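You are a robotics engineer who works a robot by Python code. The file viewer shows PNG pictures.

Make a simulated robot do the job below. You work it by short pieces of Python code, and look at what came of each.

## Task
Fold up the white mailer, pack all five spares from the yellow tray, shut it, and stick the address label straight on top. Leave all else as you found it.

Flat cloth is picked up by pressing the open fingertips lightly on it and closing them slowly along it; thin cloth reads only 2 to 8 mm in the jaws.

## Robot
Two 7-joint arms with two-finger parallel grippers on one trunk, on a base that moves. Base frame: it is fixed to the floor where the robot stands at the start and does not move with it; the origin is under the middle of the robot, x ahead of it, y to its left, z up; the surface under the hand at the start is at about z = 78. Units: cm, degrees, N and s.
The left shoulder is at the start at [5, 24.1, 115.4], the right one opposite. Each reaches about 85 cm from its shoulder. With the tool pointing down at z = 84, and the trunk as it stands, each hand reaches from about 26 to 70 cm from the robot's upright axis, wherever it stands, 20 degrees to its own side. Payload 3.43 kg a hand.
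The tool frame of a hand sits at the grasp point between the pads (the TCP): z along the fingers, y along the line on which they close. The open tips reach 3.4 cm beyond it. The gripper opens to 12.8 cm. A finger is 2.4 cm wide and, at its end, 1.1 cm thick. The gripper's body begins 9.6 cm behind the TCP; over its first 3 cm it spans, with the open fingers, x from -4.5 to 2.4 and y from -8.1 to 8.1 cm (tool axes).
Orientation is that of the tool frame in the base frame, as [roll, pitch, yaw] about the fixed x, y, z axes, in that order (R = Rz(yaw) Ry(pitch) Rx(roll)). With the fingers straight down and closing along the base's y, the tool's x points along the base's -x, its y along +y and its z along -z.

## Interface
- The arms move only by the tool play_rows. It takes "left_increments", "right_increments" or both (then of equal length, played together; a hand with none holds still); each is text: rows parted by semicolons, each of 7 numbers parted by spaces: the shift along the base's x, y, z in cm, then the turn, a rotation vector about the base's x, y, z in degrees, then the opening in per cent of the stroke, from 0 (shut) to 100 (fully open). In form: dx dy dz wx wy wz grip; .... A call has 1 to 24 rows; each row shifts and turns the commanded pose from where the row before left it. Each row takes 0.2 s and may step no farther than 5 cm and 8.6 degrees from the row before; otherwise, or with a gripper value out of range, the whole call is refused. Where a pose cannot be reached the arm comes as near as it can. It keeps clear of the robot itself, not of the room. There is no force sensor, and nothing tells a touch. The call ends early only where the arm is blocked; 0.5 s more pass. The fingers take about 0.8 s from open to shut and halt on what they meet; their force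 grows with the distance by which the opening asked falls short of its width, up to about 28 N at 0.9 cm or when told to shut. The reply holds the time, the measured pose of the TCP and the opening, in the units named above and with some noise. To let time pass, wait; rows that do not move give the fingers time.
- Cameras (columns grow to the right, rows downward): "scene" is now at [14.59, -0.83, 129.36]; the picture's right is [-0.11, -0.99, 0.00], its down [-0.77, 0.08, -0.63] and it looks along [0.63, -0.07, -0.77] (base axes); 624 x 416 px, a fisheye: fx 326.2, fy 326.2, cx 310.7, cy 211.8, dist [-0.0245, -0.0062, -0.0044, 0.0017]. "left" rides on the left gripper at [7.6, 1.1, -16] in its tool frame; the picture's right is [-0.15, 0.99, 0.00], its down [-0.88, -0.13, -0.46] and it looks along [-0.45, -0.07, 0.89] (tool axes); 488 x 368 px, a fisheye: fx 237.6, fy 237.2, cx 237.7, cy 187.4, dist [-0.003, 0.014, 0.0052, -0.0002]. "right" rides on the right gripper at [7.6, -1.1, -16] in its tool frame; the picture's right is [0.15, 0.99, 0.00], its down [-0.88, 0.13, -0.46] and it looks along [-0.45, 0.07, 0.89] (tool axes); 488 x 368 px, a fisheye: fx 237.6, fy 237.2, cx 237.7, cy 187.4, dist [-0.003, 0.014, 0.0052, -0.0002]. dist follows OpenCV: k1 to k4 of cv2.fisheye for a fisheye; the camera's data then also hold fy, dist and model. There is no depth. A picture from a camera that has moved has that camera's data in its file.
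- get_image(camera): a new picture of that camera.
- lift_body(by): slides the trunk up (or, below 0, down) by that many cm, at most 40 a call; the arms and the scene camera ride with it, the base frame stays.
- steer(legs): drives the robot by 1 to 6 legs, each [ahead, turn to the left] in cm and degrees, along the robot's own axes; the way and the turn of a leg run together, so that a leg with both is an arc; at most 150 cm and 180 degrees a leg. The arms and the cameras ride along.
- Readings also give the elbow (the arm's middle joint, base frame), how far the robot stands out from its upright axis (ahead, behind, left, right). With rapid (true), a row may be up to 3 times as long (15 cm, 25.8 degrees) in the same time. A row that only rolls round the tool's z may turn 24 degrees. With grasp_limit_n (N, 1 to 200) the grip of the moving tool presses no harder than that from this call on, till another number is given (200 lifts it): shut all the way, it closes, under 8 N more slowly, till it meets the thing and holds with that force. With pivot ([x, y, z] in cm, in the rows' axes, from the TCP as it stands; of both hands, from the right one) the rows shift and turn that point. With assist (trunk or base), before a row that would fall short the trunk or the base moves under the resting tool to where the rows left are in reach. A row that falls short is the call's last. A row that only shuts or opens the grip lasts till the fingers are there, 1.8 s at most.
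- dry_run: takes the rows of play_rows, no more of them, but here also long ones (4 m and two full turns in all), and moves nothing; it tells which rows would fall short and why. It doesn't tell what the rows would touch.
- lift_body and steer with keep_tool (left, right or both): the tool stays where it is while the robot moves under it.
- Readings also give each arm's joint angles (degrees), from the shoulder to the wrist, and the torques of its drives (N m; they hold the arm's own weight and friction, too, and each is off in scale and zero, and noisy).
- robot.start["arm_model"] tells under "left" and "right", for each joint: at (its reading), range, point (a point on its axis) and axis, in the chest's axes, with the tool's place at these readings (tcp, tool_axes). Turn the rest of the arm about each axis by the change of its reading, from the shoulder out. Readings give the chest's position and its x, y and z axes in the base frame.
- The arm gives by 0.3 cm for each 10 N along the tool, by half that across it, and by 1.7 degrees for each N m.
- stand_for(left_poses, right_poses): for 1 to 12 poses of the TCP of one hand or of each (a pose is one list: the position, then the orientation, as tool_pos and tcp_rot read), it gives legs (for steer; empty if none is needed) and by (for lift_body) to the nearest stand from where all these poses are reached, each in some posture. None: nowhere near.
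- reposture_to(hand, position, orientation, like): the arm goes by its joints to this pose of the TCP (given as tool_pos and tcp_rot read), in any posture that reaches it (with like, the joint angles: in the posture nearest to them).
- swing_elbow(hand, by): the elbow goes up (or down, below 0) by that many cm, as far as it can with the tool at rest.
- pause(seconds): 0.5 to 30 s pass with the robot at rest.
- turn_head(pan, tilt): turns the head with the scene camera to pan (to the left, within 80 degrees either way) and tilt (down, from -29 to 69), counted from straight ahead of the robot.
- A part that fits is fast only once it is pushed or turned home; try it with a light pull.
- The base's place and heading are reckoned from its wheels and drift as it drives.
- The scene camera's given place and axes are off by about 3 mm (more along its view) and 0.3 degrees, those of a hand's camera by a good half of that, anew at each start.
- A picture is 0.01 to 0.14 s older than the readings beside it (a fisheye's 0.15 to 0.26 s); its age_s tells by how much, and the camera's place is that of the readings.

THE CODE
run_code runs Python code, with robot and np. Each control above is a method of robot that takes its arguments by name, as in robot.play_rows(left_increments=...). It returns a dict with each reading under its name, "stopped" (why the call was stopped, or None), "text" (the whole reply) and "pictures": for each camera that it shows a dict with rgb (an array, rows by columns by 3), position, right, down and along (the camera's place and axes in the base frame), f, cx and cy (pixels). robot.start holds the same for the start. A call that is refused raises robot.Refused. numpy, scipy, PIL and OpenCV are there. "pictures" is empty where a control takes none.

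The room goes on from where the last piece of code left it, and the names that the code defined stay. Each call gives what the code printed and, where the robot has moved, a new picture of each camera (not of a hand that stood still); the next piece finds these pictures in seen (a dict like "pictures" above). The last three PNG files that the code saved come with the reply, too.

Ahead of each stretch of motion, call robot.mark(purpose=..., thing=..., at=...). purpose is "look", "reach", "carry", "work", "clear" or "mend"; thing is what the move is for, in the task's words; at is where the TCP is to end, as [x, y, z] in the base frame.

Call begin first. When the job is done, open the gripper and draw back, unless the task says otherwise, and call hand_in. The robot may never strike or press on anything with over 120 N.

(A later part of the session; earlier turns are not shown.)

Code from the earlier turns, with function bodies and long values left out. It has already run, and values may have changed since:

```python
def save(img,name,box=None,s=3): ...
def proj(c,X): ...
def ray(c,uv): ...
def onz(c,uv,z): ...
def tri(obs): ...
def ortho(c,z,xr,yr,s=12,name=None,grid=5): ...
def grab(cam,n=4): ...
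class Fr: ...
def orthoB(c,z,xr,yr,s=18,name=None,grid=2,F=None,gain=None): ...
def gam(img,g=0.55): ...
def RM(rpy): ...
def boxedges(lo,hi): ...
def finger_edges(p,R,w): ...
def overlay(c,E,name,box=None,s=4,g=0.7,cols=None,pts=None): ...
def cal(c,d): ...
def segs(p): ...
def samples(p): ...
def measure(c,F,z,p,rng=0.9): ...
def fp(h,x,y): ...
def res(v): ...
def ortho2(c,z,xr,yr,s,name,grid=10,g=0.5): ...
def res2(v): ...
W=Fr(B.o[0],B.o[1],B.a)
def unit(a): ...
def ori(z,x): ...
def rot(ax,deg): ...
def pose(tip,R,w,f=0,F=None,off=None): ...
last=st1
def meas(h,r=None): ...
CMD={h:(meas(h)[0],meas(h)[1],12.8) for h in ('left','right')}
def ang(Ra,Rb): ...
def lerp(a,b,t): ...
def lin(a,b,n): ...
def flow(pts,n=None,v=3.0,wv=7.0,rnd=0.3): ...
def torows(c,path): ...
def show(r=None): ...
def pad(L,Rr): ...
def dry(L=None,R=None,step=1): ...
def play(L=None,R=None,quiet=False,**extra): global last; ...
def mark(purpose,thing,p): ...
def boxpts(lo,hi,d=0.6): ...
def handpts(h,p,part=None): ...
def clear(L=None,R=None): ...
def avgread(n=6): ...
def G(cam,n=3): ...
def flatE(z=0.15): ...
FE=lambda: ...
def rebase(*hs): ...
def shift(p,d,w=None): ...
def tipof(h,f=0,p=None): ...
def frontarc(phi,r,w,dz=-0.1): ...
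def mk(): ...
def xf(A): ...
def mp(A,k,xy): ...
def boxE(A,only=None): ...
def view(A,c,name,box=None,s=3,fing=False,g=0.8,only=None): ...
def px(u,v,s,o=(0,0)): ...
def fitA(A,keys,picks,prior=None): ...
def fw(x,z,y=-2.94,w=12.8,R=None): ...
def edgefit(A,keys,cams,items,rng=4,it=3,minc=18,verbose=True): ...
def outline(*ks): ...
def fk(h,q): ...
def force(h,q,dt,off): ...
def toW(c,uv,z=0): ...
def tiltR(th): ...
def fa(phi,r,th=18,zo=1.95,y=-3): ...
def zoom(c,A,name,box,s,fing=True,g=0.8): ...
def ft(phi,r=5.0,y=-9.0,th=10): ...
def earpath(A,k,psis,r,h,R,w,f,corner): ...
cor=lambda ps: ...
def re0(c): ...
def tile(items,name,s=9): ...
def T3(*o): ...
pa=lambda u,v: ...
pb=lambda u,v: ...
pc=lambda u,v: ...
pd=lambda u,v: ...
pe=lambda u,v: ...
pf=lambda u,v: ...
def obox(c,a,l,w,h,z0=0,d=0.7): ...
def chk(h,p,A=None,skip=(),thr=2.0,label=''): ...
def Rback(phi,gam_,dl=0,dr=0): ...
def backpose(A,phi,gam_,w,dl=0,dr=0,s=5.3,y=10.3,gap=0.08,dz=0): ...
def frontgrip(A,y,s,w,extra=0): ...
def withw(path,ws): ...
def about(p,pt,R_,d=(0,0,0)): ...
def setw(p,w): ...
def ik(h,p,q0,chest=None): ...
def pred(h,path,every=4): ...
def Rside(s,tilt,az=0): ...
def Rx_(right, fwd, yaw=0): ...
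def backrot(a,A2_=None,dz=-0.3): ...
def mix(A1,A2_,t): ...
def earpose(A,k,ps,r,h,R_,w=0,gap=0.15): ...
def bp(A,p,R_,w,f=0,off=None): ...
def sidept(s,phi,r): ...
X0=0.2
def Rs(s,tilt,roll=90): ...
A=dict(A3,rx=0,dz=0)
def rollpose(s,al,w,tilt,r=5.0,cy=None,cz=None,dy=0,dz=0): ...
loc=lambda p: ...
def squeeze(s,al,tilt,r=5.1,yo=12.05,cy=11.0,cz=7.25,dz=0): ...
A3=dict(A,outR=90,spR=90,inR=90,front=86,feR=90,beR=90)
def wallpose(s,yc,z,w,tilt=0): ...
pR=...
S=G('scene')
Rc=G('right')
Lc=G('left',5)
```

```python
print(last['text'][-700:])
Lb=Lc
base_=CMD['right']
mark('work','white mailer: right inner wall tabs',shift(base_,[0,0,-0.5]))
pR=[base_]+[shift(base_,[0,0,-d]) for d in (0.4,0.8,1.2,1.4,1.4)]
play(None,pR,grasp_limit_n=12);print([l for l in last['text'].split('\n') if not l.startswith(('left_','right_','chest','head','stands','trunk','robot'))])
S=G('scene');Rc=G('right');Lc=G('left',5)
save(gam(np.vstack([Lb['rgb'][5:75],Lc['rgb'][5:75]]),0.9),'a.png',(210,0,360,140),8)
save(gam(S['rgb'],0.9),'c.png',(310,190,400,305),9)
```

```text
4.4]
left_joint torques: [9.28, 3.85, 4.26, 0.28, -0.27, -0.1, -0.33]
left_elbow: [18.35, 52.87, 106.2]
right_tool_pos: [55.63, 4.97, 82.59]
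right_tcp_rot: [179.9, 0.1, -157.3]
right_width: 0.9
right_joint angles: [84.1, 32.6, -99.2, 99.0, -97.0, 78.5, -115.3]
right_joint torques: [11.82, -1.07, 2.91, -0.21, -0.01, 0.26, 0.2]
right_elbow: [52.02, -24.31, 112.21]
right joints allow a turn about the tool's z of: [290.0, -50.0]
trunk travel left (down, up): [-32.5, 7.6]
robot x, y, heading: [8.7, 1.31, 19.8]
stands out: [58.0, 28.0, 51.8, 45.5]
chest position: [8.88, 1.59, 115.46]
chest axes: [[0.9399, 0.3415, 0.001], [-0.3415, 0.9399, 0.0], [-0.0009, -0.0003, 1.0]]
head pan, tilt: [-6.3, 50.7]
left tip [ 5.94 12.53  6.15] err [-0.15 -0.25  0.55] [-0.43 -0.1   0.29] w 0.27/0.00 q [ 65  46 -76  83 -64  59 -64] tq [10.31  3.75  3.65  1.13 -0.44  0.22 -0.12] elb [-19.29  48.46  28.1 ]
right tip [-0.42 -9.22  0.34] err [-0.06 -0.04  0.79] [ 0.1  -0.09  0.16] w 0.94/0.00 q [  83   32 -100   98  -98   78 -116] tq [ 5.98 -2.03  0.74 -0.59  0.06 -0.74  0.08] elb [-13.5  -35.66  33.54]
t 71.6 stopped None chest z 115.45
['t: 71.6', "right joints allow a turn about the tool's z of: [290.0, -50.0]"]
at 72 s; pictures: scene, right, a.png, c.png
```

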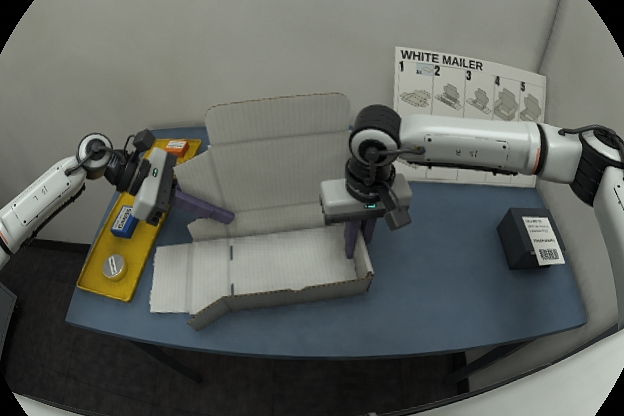

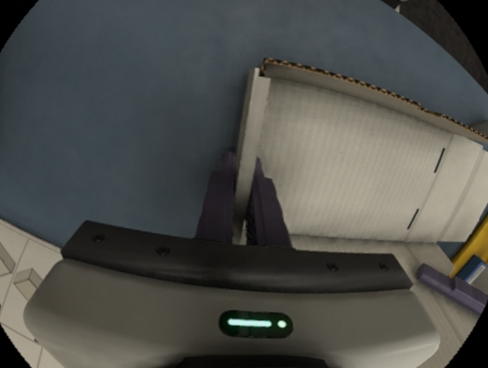

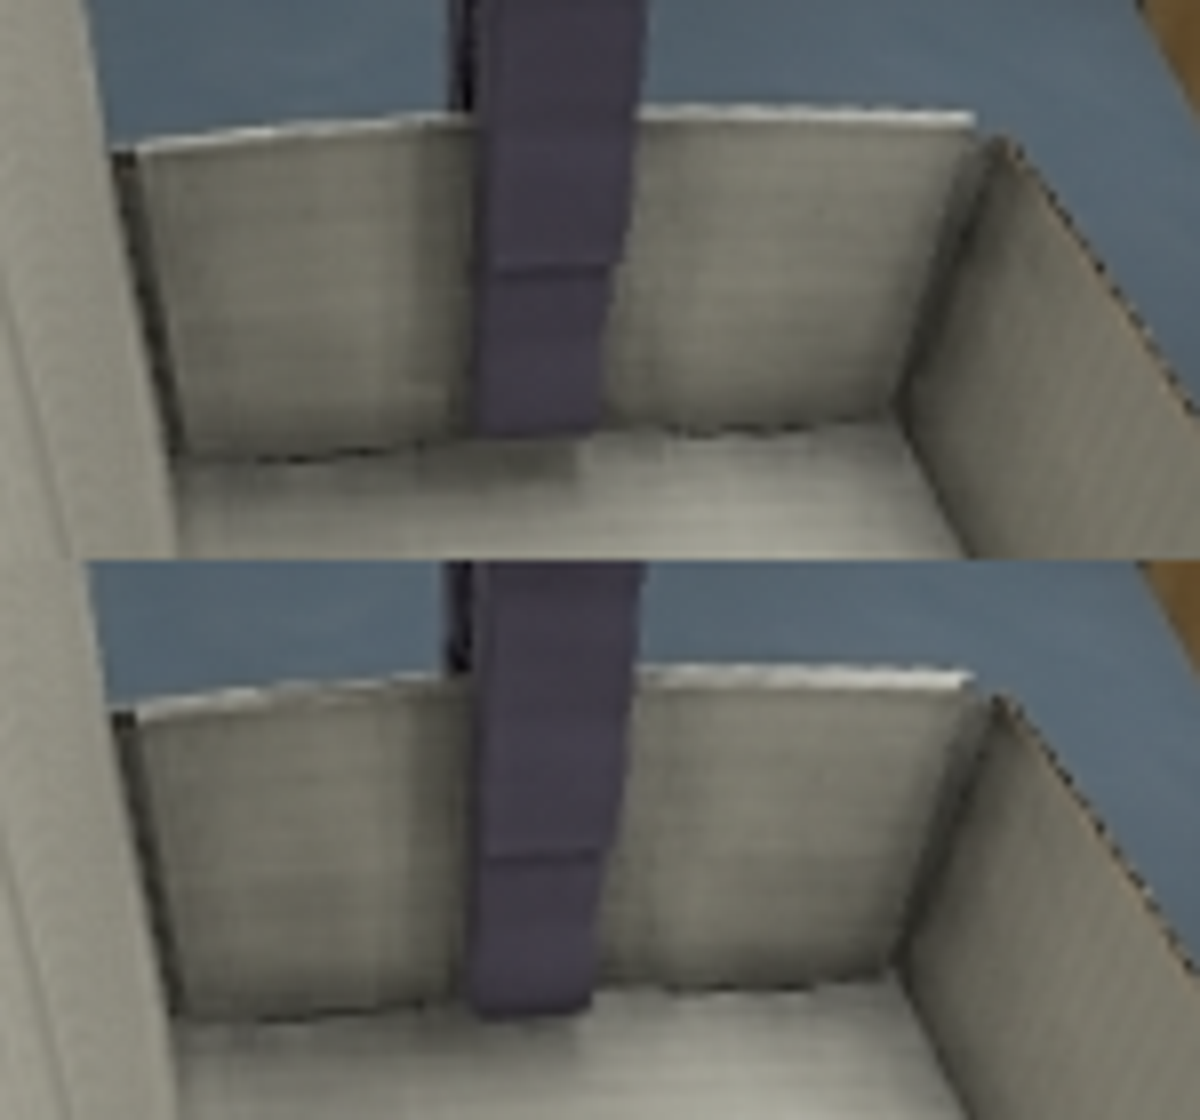

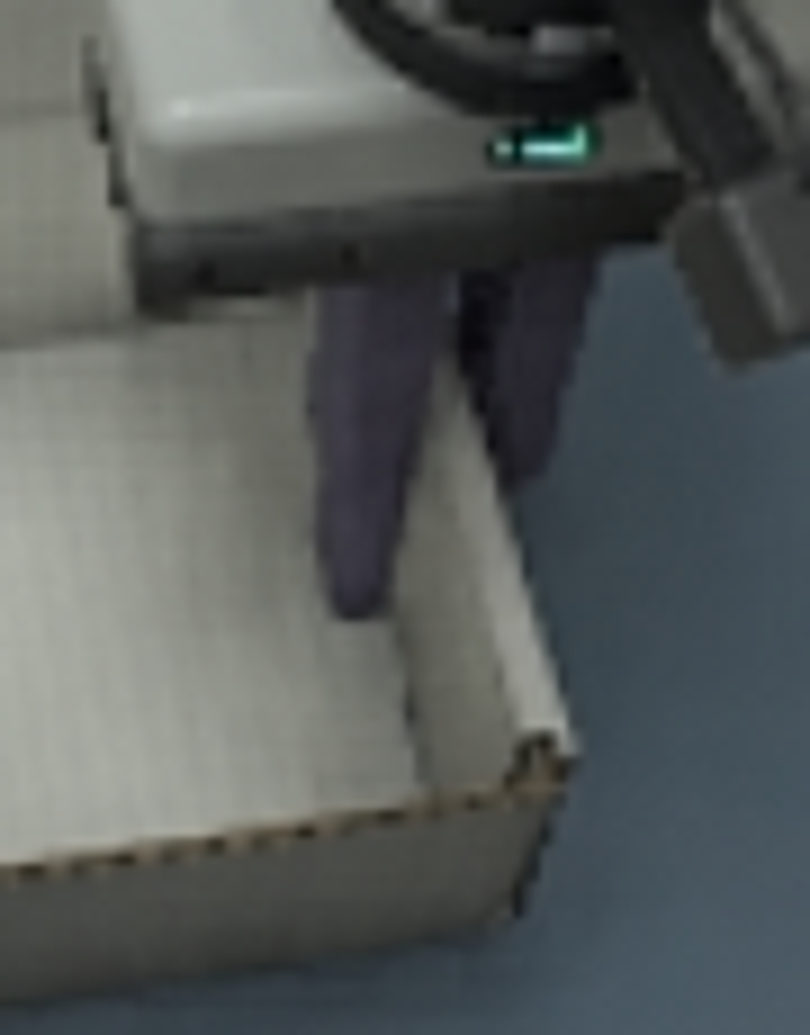

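```python
Lb=Lc;Rb=Rc
pR=[shift(base_,[0,0,-0.8],1.4),shift(base_,[0,0,-0.2],3.0),shift(base_,[0,0,0.3],3.4)]
play(None,pR,grasp_limit_n=200)
S=G('scene');Rc=G('right');Lc=G('left',5)
save(gam(np.vstack([Lb['rgb'][5:75],Lc['rgb'][5:75]]),0.9),'a.png',(210,0,360,140),8)
save(gam(Rc['rgb'],0.8),'b.png',(190,40,330,250),6)
save(gam(S['rgb'],0.9),'c.png',(310,190,400,305),9)
```

```text
left tip [ 5.96 12.56  6.16] err [-0.13 -0.21  0.55] [-0.63 -0.12  0.29] w 0.27/0.00 q [ 65  46 -75  83 -64  59 -65] tq [ 9.67  3.57  4.12  0.86 -0.54 -0.18 -0.15] elb [-19.63  48.25  28.1 ]
right tip [-0.67 -9.24  1.14] err [-0.29 -0.04 -0.11] [-0.21  0.19  0.06] w 3.43/3.40 q [  84   33  -99   99  -97   79 -115] tq [13.31 -1.21  4.76 -0.53  0.18  0.11  0.18] elb [-13.33 -35.9   34.5 ]
t 72.5 stopped None chest z 115.44
at 73 s; pictures: scene, right, a.png, b.png, c.png
```

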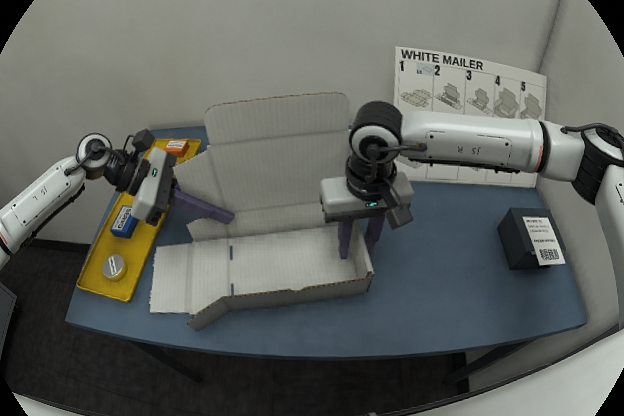

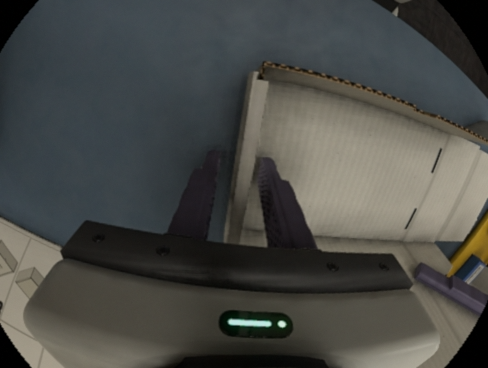

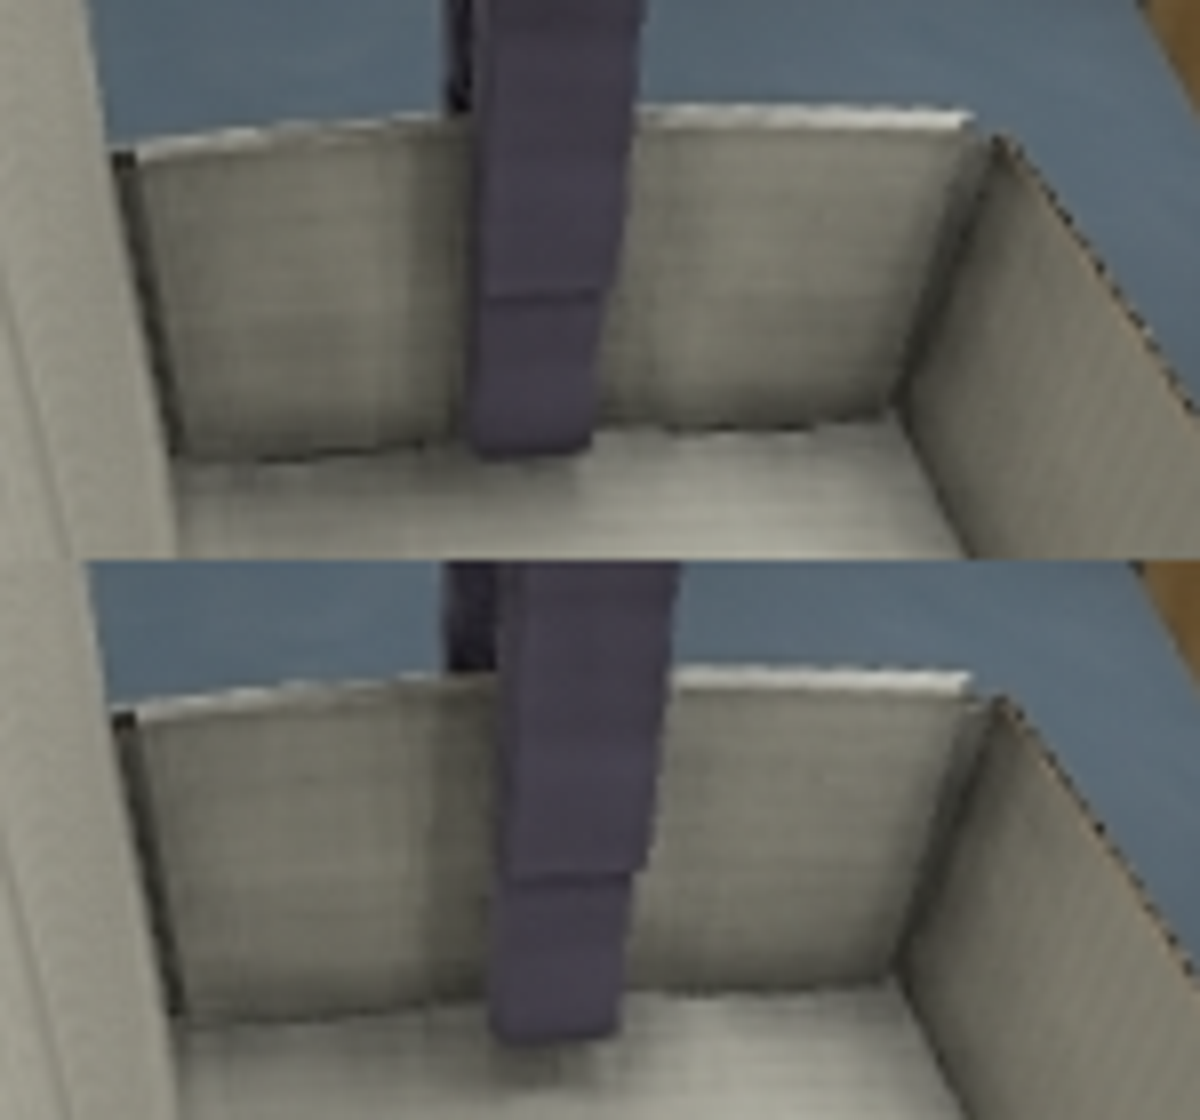

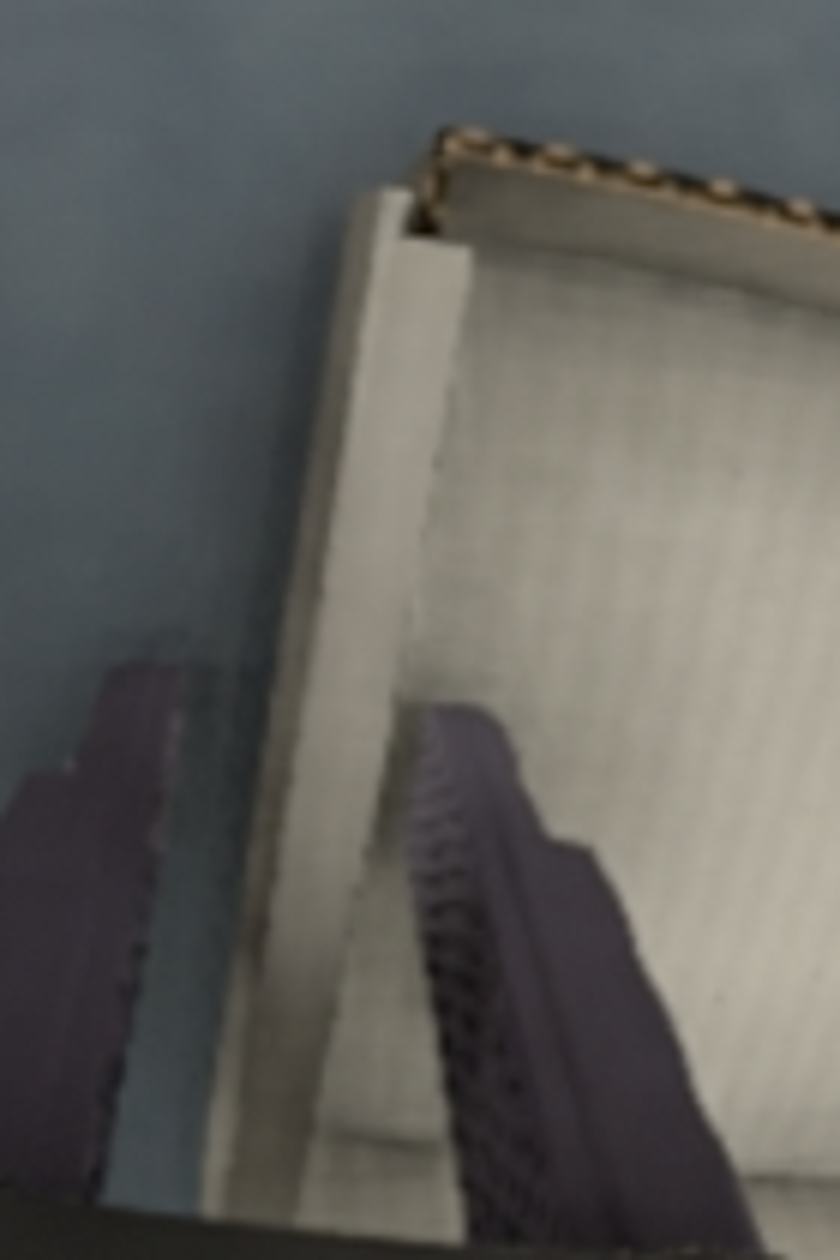

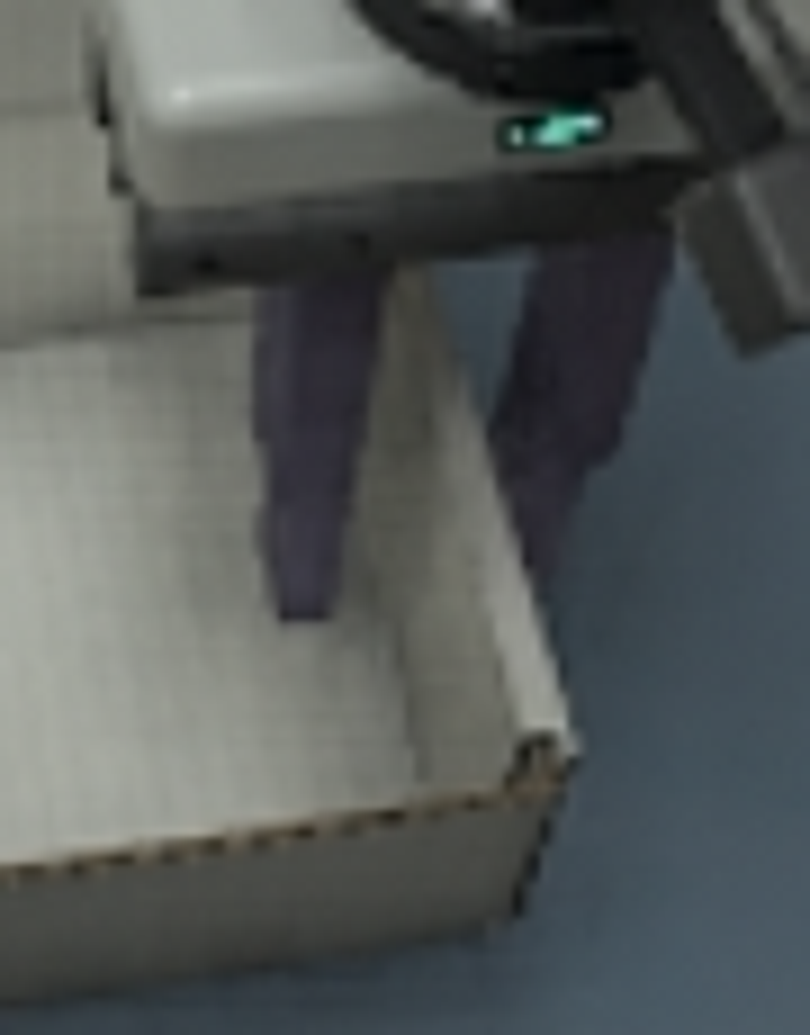

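```python
names=[k for k,v in globals().items() if callable(v) and getattr(v,'__module__',None)==globals().get('__name__')]
A.update(outR=90,spR=90,inR=90,feR=90,beR=90,front=83)
Sn=G('scene');Ln=G('left');Rn=G('right')
view(A,Sn,'s.png',None,2,fing=False)
view(A,Ln,'l.png',None,2,fing=False)
view(A,Rn,'r.png',None,2,fing=False)
```

```text
at 73 s; pictures: s.png, l.png, r.png
```

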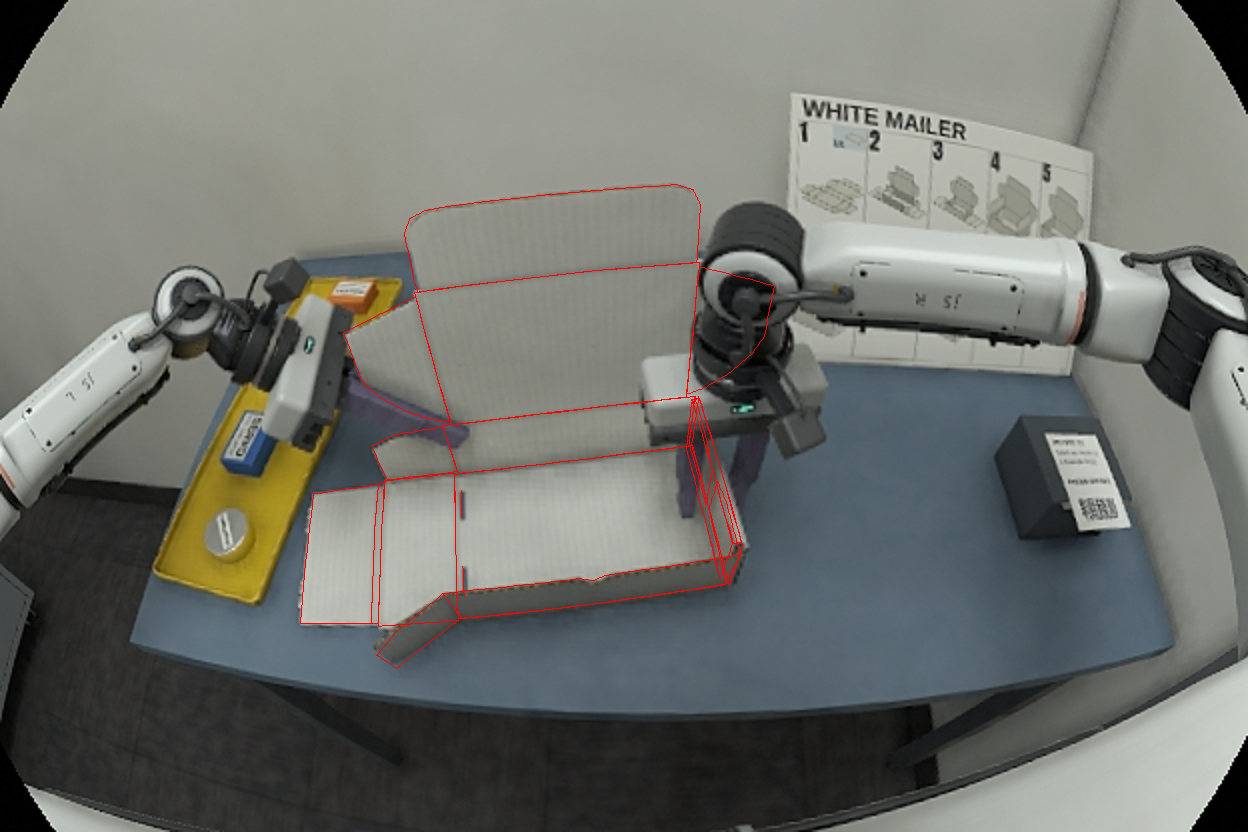

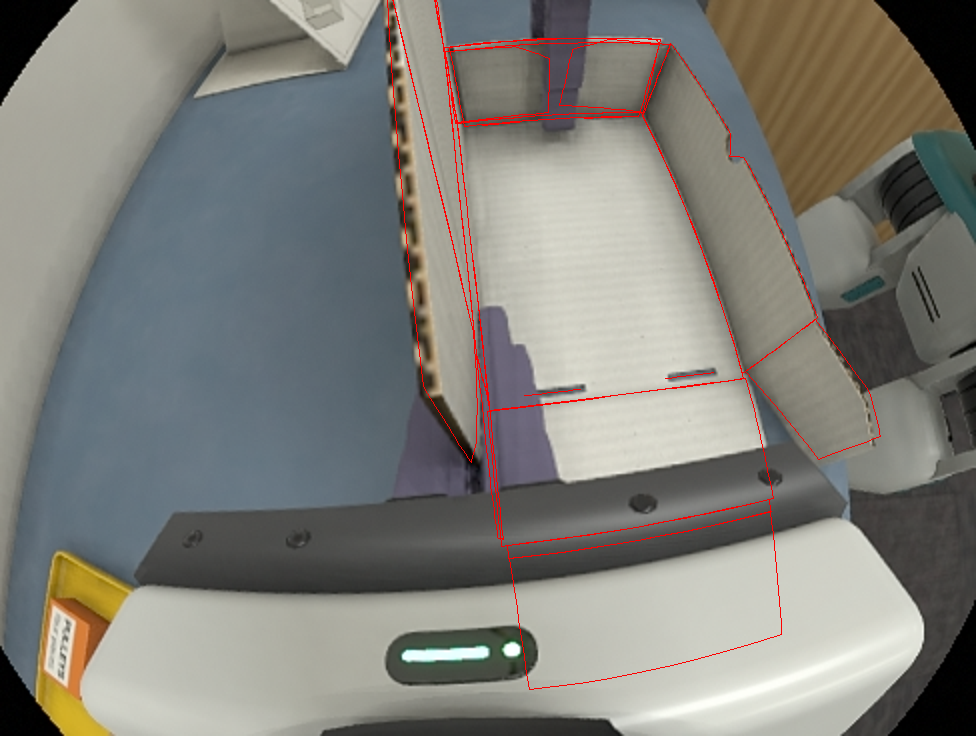

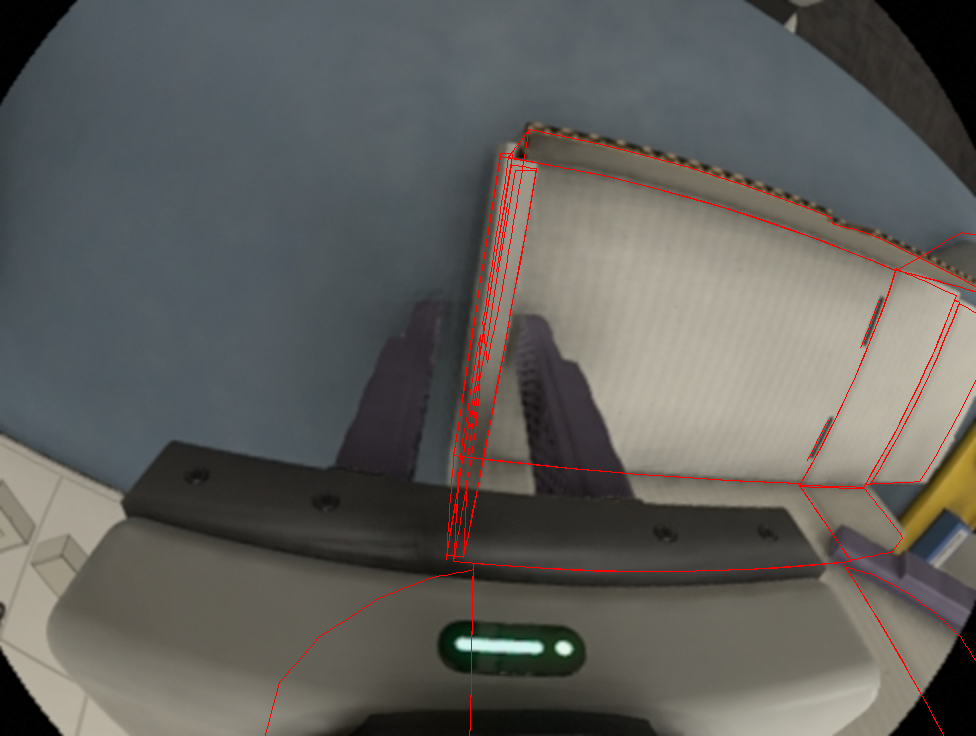

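```python
Ln=G('left',8);Rn=G('right',8);Sn=G('scene',8)
save(gam(Ln['rgb'].astype(float),0.7),'l.png',(215,8,350,78),9)
save(gam(Rn['rgb'].astype(float),0.7),'r.png',(195,50,315,290),4.5)
save(gam(Sn['rgb'].astype(float),0.7),'s.png',(315,185,395,305),8)
```

```text
at 73 s; pictures: l.png, r.png, s.png
```

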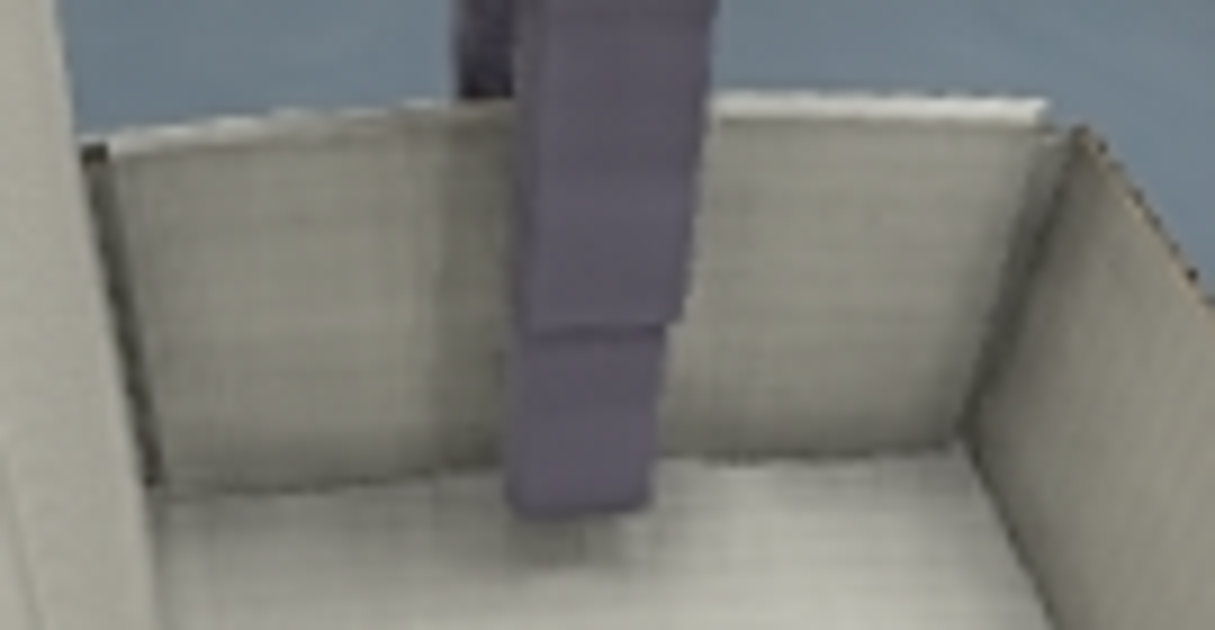

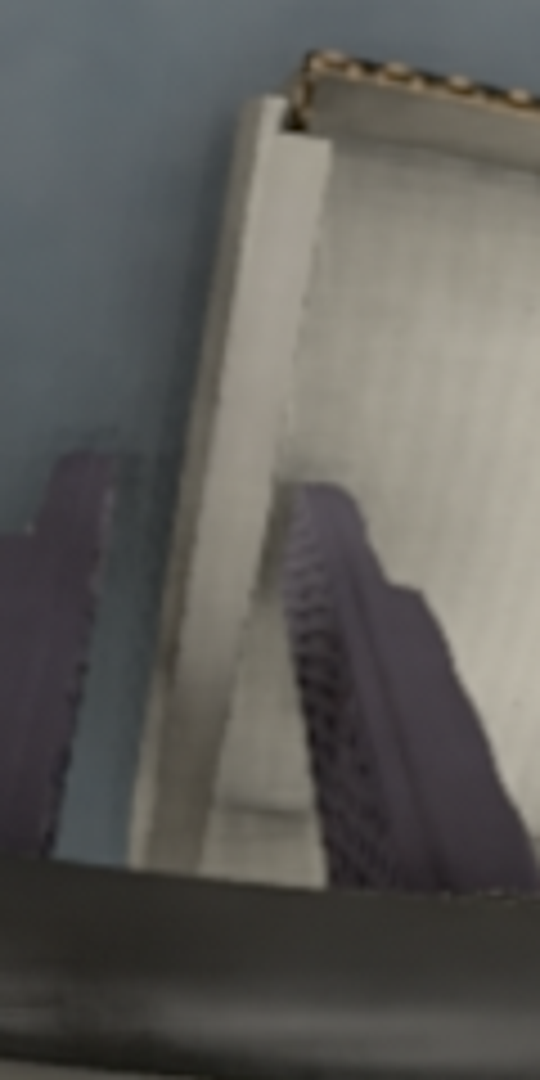

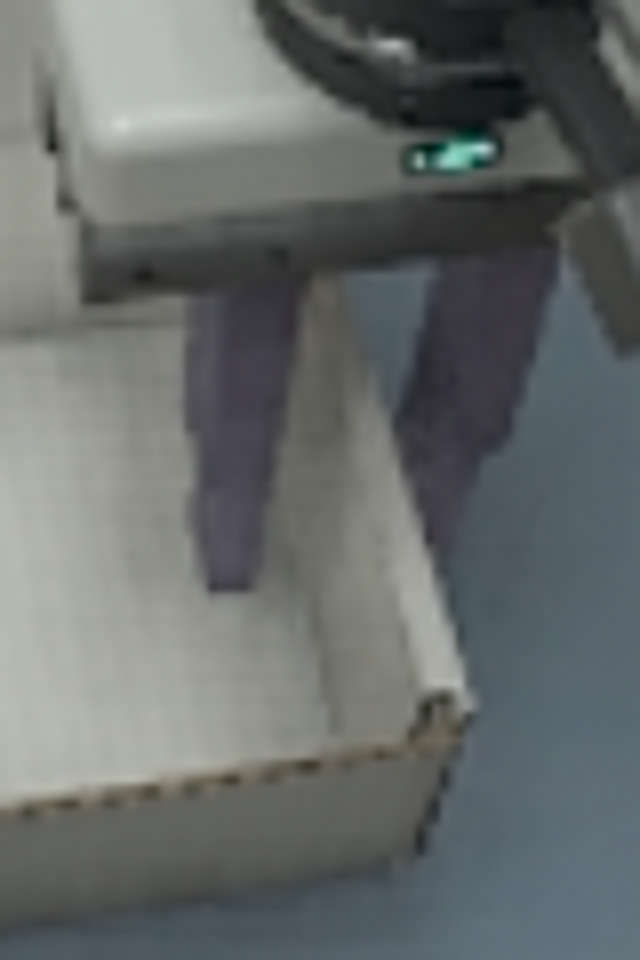

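```python
def Lx_(left,fwd,yaw=0): return rot('x',-left)@rot('y',-fwd)@rot('z',yaw)@ori([0,0,-1],[0,-1,0])
show()
A=edgefit(A,['dx','dy','yaw','front','back','feL','lid'],[Sn,Ln,Rn],outline('base','front','feL','inL','outL','tuck'))
Tb=xf(A)['base']
print('left tip in blank',Tb[0].T@(tipof('left')-Tb[1]),'right',Tb[0].T@(tipof('right')-Tb[1]))
print(np.round(Tb[0].T@W.R.T@CMD['left'][1],2)); print(np.round(Lx_(47,0),2))
Ab=dict(A,back=83)
for ps,le,fw_ in ((0,35,0),(20,33,3),(45,30,8),(70,26,14),(95,21,19),(120,16,23),(150,12,25)):
    p=earpose(Ab,'beL',ps,5.2,3.3,Lx_(le,fw_))
    chk('left',p,dict(Ab,beL=ps),skip=('beL',),thr=3,label='ps %d tip %s'%(ps,np.round(tipof('left',0,p),1)))
    clear([p],None)
```

```text
left tip [ 5.96 12.56  6.16] err [-0.13 -0.21  0.55] [-0.63 -0.12  0.29] w 0.27/0.00 q [ 65  46 -75  83 -64  59 -65] tq [ 9.67  3.57  4.12  0.86 -0.54 -0.18 -0.15] elb [-19.63  48.25  28.1 ]
right tip [-0.67 -9.24  1.14] err [-0.29 -0.04 -0.11] [-0.21  0.19  0.06] w 3.43/3.40 q [  84   33  -99   99  -97   79 -115] tq [13.31 -1.21  4.76 -0.53  0.18  0.11  0.18] elb [-13.33 -35.9   34.5 ]
t 72.5 stopped None chest z 115.44
{'dx': -1.43, 'yaw': 2.34, 'dy': 2.22, 'dz': 0, 'front': 86.09, 'ry': 0, 'feL': -28.41, 'feR': 90, 'back': 78.52, 'rx': 0, 'lid': 11.88, 'beL': 0, 'beR': 90, 'outR': 90, 'spR': 90, 'inR': 90} 64 med res 0.43
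left tip in blank [ 7.81 10.03  6.11] right [  0.29 -11.48   1.09]
[[ 0.03 -1.   -0.02]
 [-0.68 -0.01 -0.73]
 [ 0.73  0.04 -0.68]]
[[ 0.   -1.    0.  ]
 [-0.68  0.   -0.73]
 [ 0.73  0.   -0.68]]
ps 0 tip [ 7.2 19.2  3.2] f: outL 2.5 table 2.5 spL 2.9 | b: 
hand-hand [22.9] body over table L 11.2 R 13.2
ps 20 tip [ 5.6 19.4  3.4] f: outL 2.6 table 2.7 spL 2.9 | b: 
hand-hand [22.8] body over table L 11.5 R 13.2
ps 45 tip [ 3.5 18.7  3.6] f: outL 2.9 table 2.9 | b: 
hand-hand [21.5] body over table L 11.7 R 13.2
ps 70 tip [ 1.7 17.1  3.9] f:  | b: wingL 1.8
hand-hand [18.3] body over table L 11.7 R 13.2
ps 95 tip [ 0.8 14.6  4. ] f:  | b: wingL 2.5
hand-hand [14.3] body over table L 11.7 R 13.2
ps 120 tip [ 1.  12.4  4. ] f:  | b: 
hand-hand [10.5] body over table L 11.6 R 13.2
ps 150 tip [ 2.5 10.   3.8] f: back 2.9 | b: lid 2.6 wingL 2.6
hand-hand [6.6] body over table L 11.5 R 13.2
at 73 s; pictures: none, as the robot has not moved
```

```python
A.update(lid=0,back=88.5)
A=edgefit(A,['dx','dy','yaw','front','feL'],[Sn,Ln,Rn],outline('base','front','feL','inL','outL'))
mL=meas('left')
P1=bp(A,[8.8,10.7,6.3],Lx_(47,0),3.2)
P2=bp(A,[9.2,17.2,8.2],Lx_(46,0),3.2)
P3=bp(A,[11.2,17.8,7.9],Lx_(43,0),0)
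P4=bp(A,[10.3,16.8,3.4],Lx_(36,0),0)
Lp=[CMD['left']]*3+[setw(lerp(CMD['left'],P1,0.3),2.2),setw(lerp(CMD['left'],P1,0.7),3.2)]+flow([lerp(CMD['left'],P1,0.7),P1,P2,P3,P4],n=10,rnd=0.35)
ws=[0,0,0,2.2,3.2]+[3.2,3.2,3.2,2.0,0.6,0,0,0,0,0]
Lp=withw(Lp,ws)
Tb=xf(A)['base']
for i,p in enumerate(Lp):
    if i<4: continue
    for b in (79,87):
        chk('left',p,dict(A,back=b),thr=1.2,label='%d b%d w%.1f %s'%(i,b,p[2],np.round(Tb[0].T@(tipof('left',0,p)-Tb[1]),1)))
pred('left',Lp)
print(Tb[0].T@(tipof('right',0,CMD['right'])-Tb[1]),Tb[0].T@(tipof('right',0,base_)-Tb[1]))
```

```text
{'dx': -1.43, 'yaw': 2.34, 'dy': 2.22, 'dz': 0, 'front': 86.04, 'ry': 0, 'feL': -28.08, 'feR': 90, 'back': 88.5, 'rx': 0, 'lid': 0, 'beL': 0, 'beR': 90, 'outR': 90, 'spR': 90, 'inR': 90} 62 med res 0.48
4 b79 w3.2 [ 8.5 10.6  6.1] f: wingL 0.1 lid 1.0 back 1.2 beL 1.2 | b: wingL 1.1
4 b87 w3.2 [ 8.5 10.6  6.1] f: beL 1.0 back 1.0 lid 1.0 wingL 1.1 | b: 
5 b79 w3.2 [ 8.8 11.2  6.4] f: wingL 0.3 | b: 
5 b87 w3.2 [ 8.8 11.2  6.4] f: beL 0.7 back 0.7 lid 0.8 wingL 0.8 | b: 
6 b79 w3.2 [ 8.9 12.6  6.9] f: wingL 0.5 | b: 
6 b87 w3.2 [ 8.9 12.6  6.9] f: beL 0.6 wingL 0.7 back 0.9 | b: 
7 b79 w3.2 [ 9.  14.1  7.3] f: wingL 0.9 | b: 
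7 b87 w3.2 [ 9.  14.1  7.3] f: beL 0.5 wingL 0.8 | b: 
8 b79 w2.0 [ 9.1 15.6  7.7] f: beL 0.8 wingL 1.2 | b: 
8 b87 w2.0 [ 9.1 15.6  7.7] f: beL 0.2 wingL 1.1 | b: 
9 b79 w0.6 [ 9.3 17.   8.1] f:  | b: 
9 b87 w0.6 [ 9.3 17.   8.1] f: beL 1.1 | b: 
10 b79 w0.0 [10.5 17.6  8. ] f:  | b: 
10 b87 w0.0 [10.5 17.6  8. ] f:  | b: 
11 b79 w0.0 [11.  17.6  7.1] f:  | b: 
11 b87 w0.0 [11.  17.6  7.1] f:  | b: 
12 b79 w0.0 [10.7 17.3  5.6] f: beL 0.8 | b: 
12 b87 w0.0 [10.7 17.3  5.6] f:  | b: 
13 b79 w0.0 [10.4 16.9  4.1] f: beL 0.5 | b: 
13 b87 w0.0 [10.4 16.9  4.1] f:  | b: 
14 b79 w0.0 [10.3 16.8  3.4] f: beL 0.2 | b: 
14 b87 w0.0 [10.3 16.8  3.4] f: beL 0.8 | b: 
left 0 [ 65  45 -76  82 -64  59 -65] elbow [-19.6  48.3  27.9] 0.00
left 4 [ 65  46 -75  82 -64  60 -66] elbow [-19.6  48.3  28.1] 0.00
left 8 [ 66  50 -73  80 -61  65 -71] elbow [-21.   50.1  29.3] 0.00
left 12 [ 69  47 -76  76 -66  67 -70] elbow [-19.5  48.9  29.7] 0.00
left 14 [ 69  46 -79  77 -70  66 -67] elbow [-19.2  48.5  29.5] 0.00
[  0.6  -11.44   1.2 ] [  0.6  -11.44   0.9 ]
at 73 s; pictures: none, as the robot has not moved
```

```python
ws=[0,0,0,2.2,3.2]+[3.2,3.2,3.2,2.4,0.8,0,0,0,0,0]
Lp=withw(Lp,ws)
Rp=[setw(CMD['right'],1.0)]+[setw(CMD['right'],0)]*2
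mark('reach','left back ear of the white mailer',P4)
play(Lp,Rp)
Sn=G('scene');Ln=G('left');Rn=G('right')
A=edgefit(dict(A,back=84),['dx','dy','yaw','front','back','feL'],[Sn,Ln,Rn],outline('base','front','feL','inL','outL','tuck','wingL'),rng=7,it=5)
view(A,Sn,'s.png',(100,60,450,350),3);view(A,Ln,'l.png',None,2);view(A,Rn,'r.png',None,2)
```

```text
left tip [ 8.07 19.16  3.46] err [-0.13 -0.25 -0.  ] [-0.19 -0.33  0.08] w 0.01/0.00 q [ 68  46 -77  78 -71  65 -66] tq [14.38  2.23  6.83  1.84  0.47 -0.23  0.03] elb [-19.42  48.75  29.07]
right tip [-0.51 -9.26  1.12] err [-0.13 -0.07 -0.13] [-0.11  0.19  0.06] w 0.88/0.00 q [  84   33  -99   99  -97   79 -115] tq [13.14 -0.53  4.73  0.06  0.17  0.02  0.12] elb [-13.53 -35.7   34.24]
t 76.5 stopped None chest z 115.49
{'dx': -1.36, 'yaw': 2.52, 'dy': 2.19, 'dz': 0, 'front': 85.26, 'ry': 0, 'feL': -28.49, 'feR': 90, 'back': 89.02, 'rx': 0, 'lid': 0, 'beL': 0, 'beR': 90, 'outR': 90, 'spR': 90, 'inR': 90} 86 med res 0.49
at 77 s; pictures: scene, right, left, s.png, l.png, r.png
```

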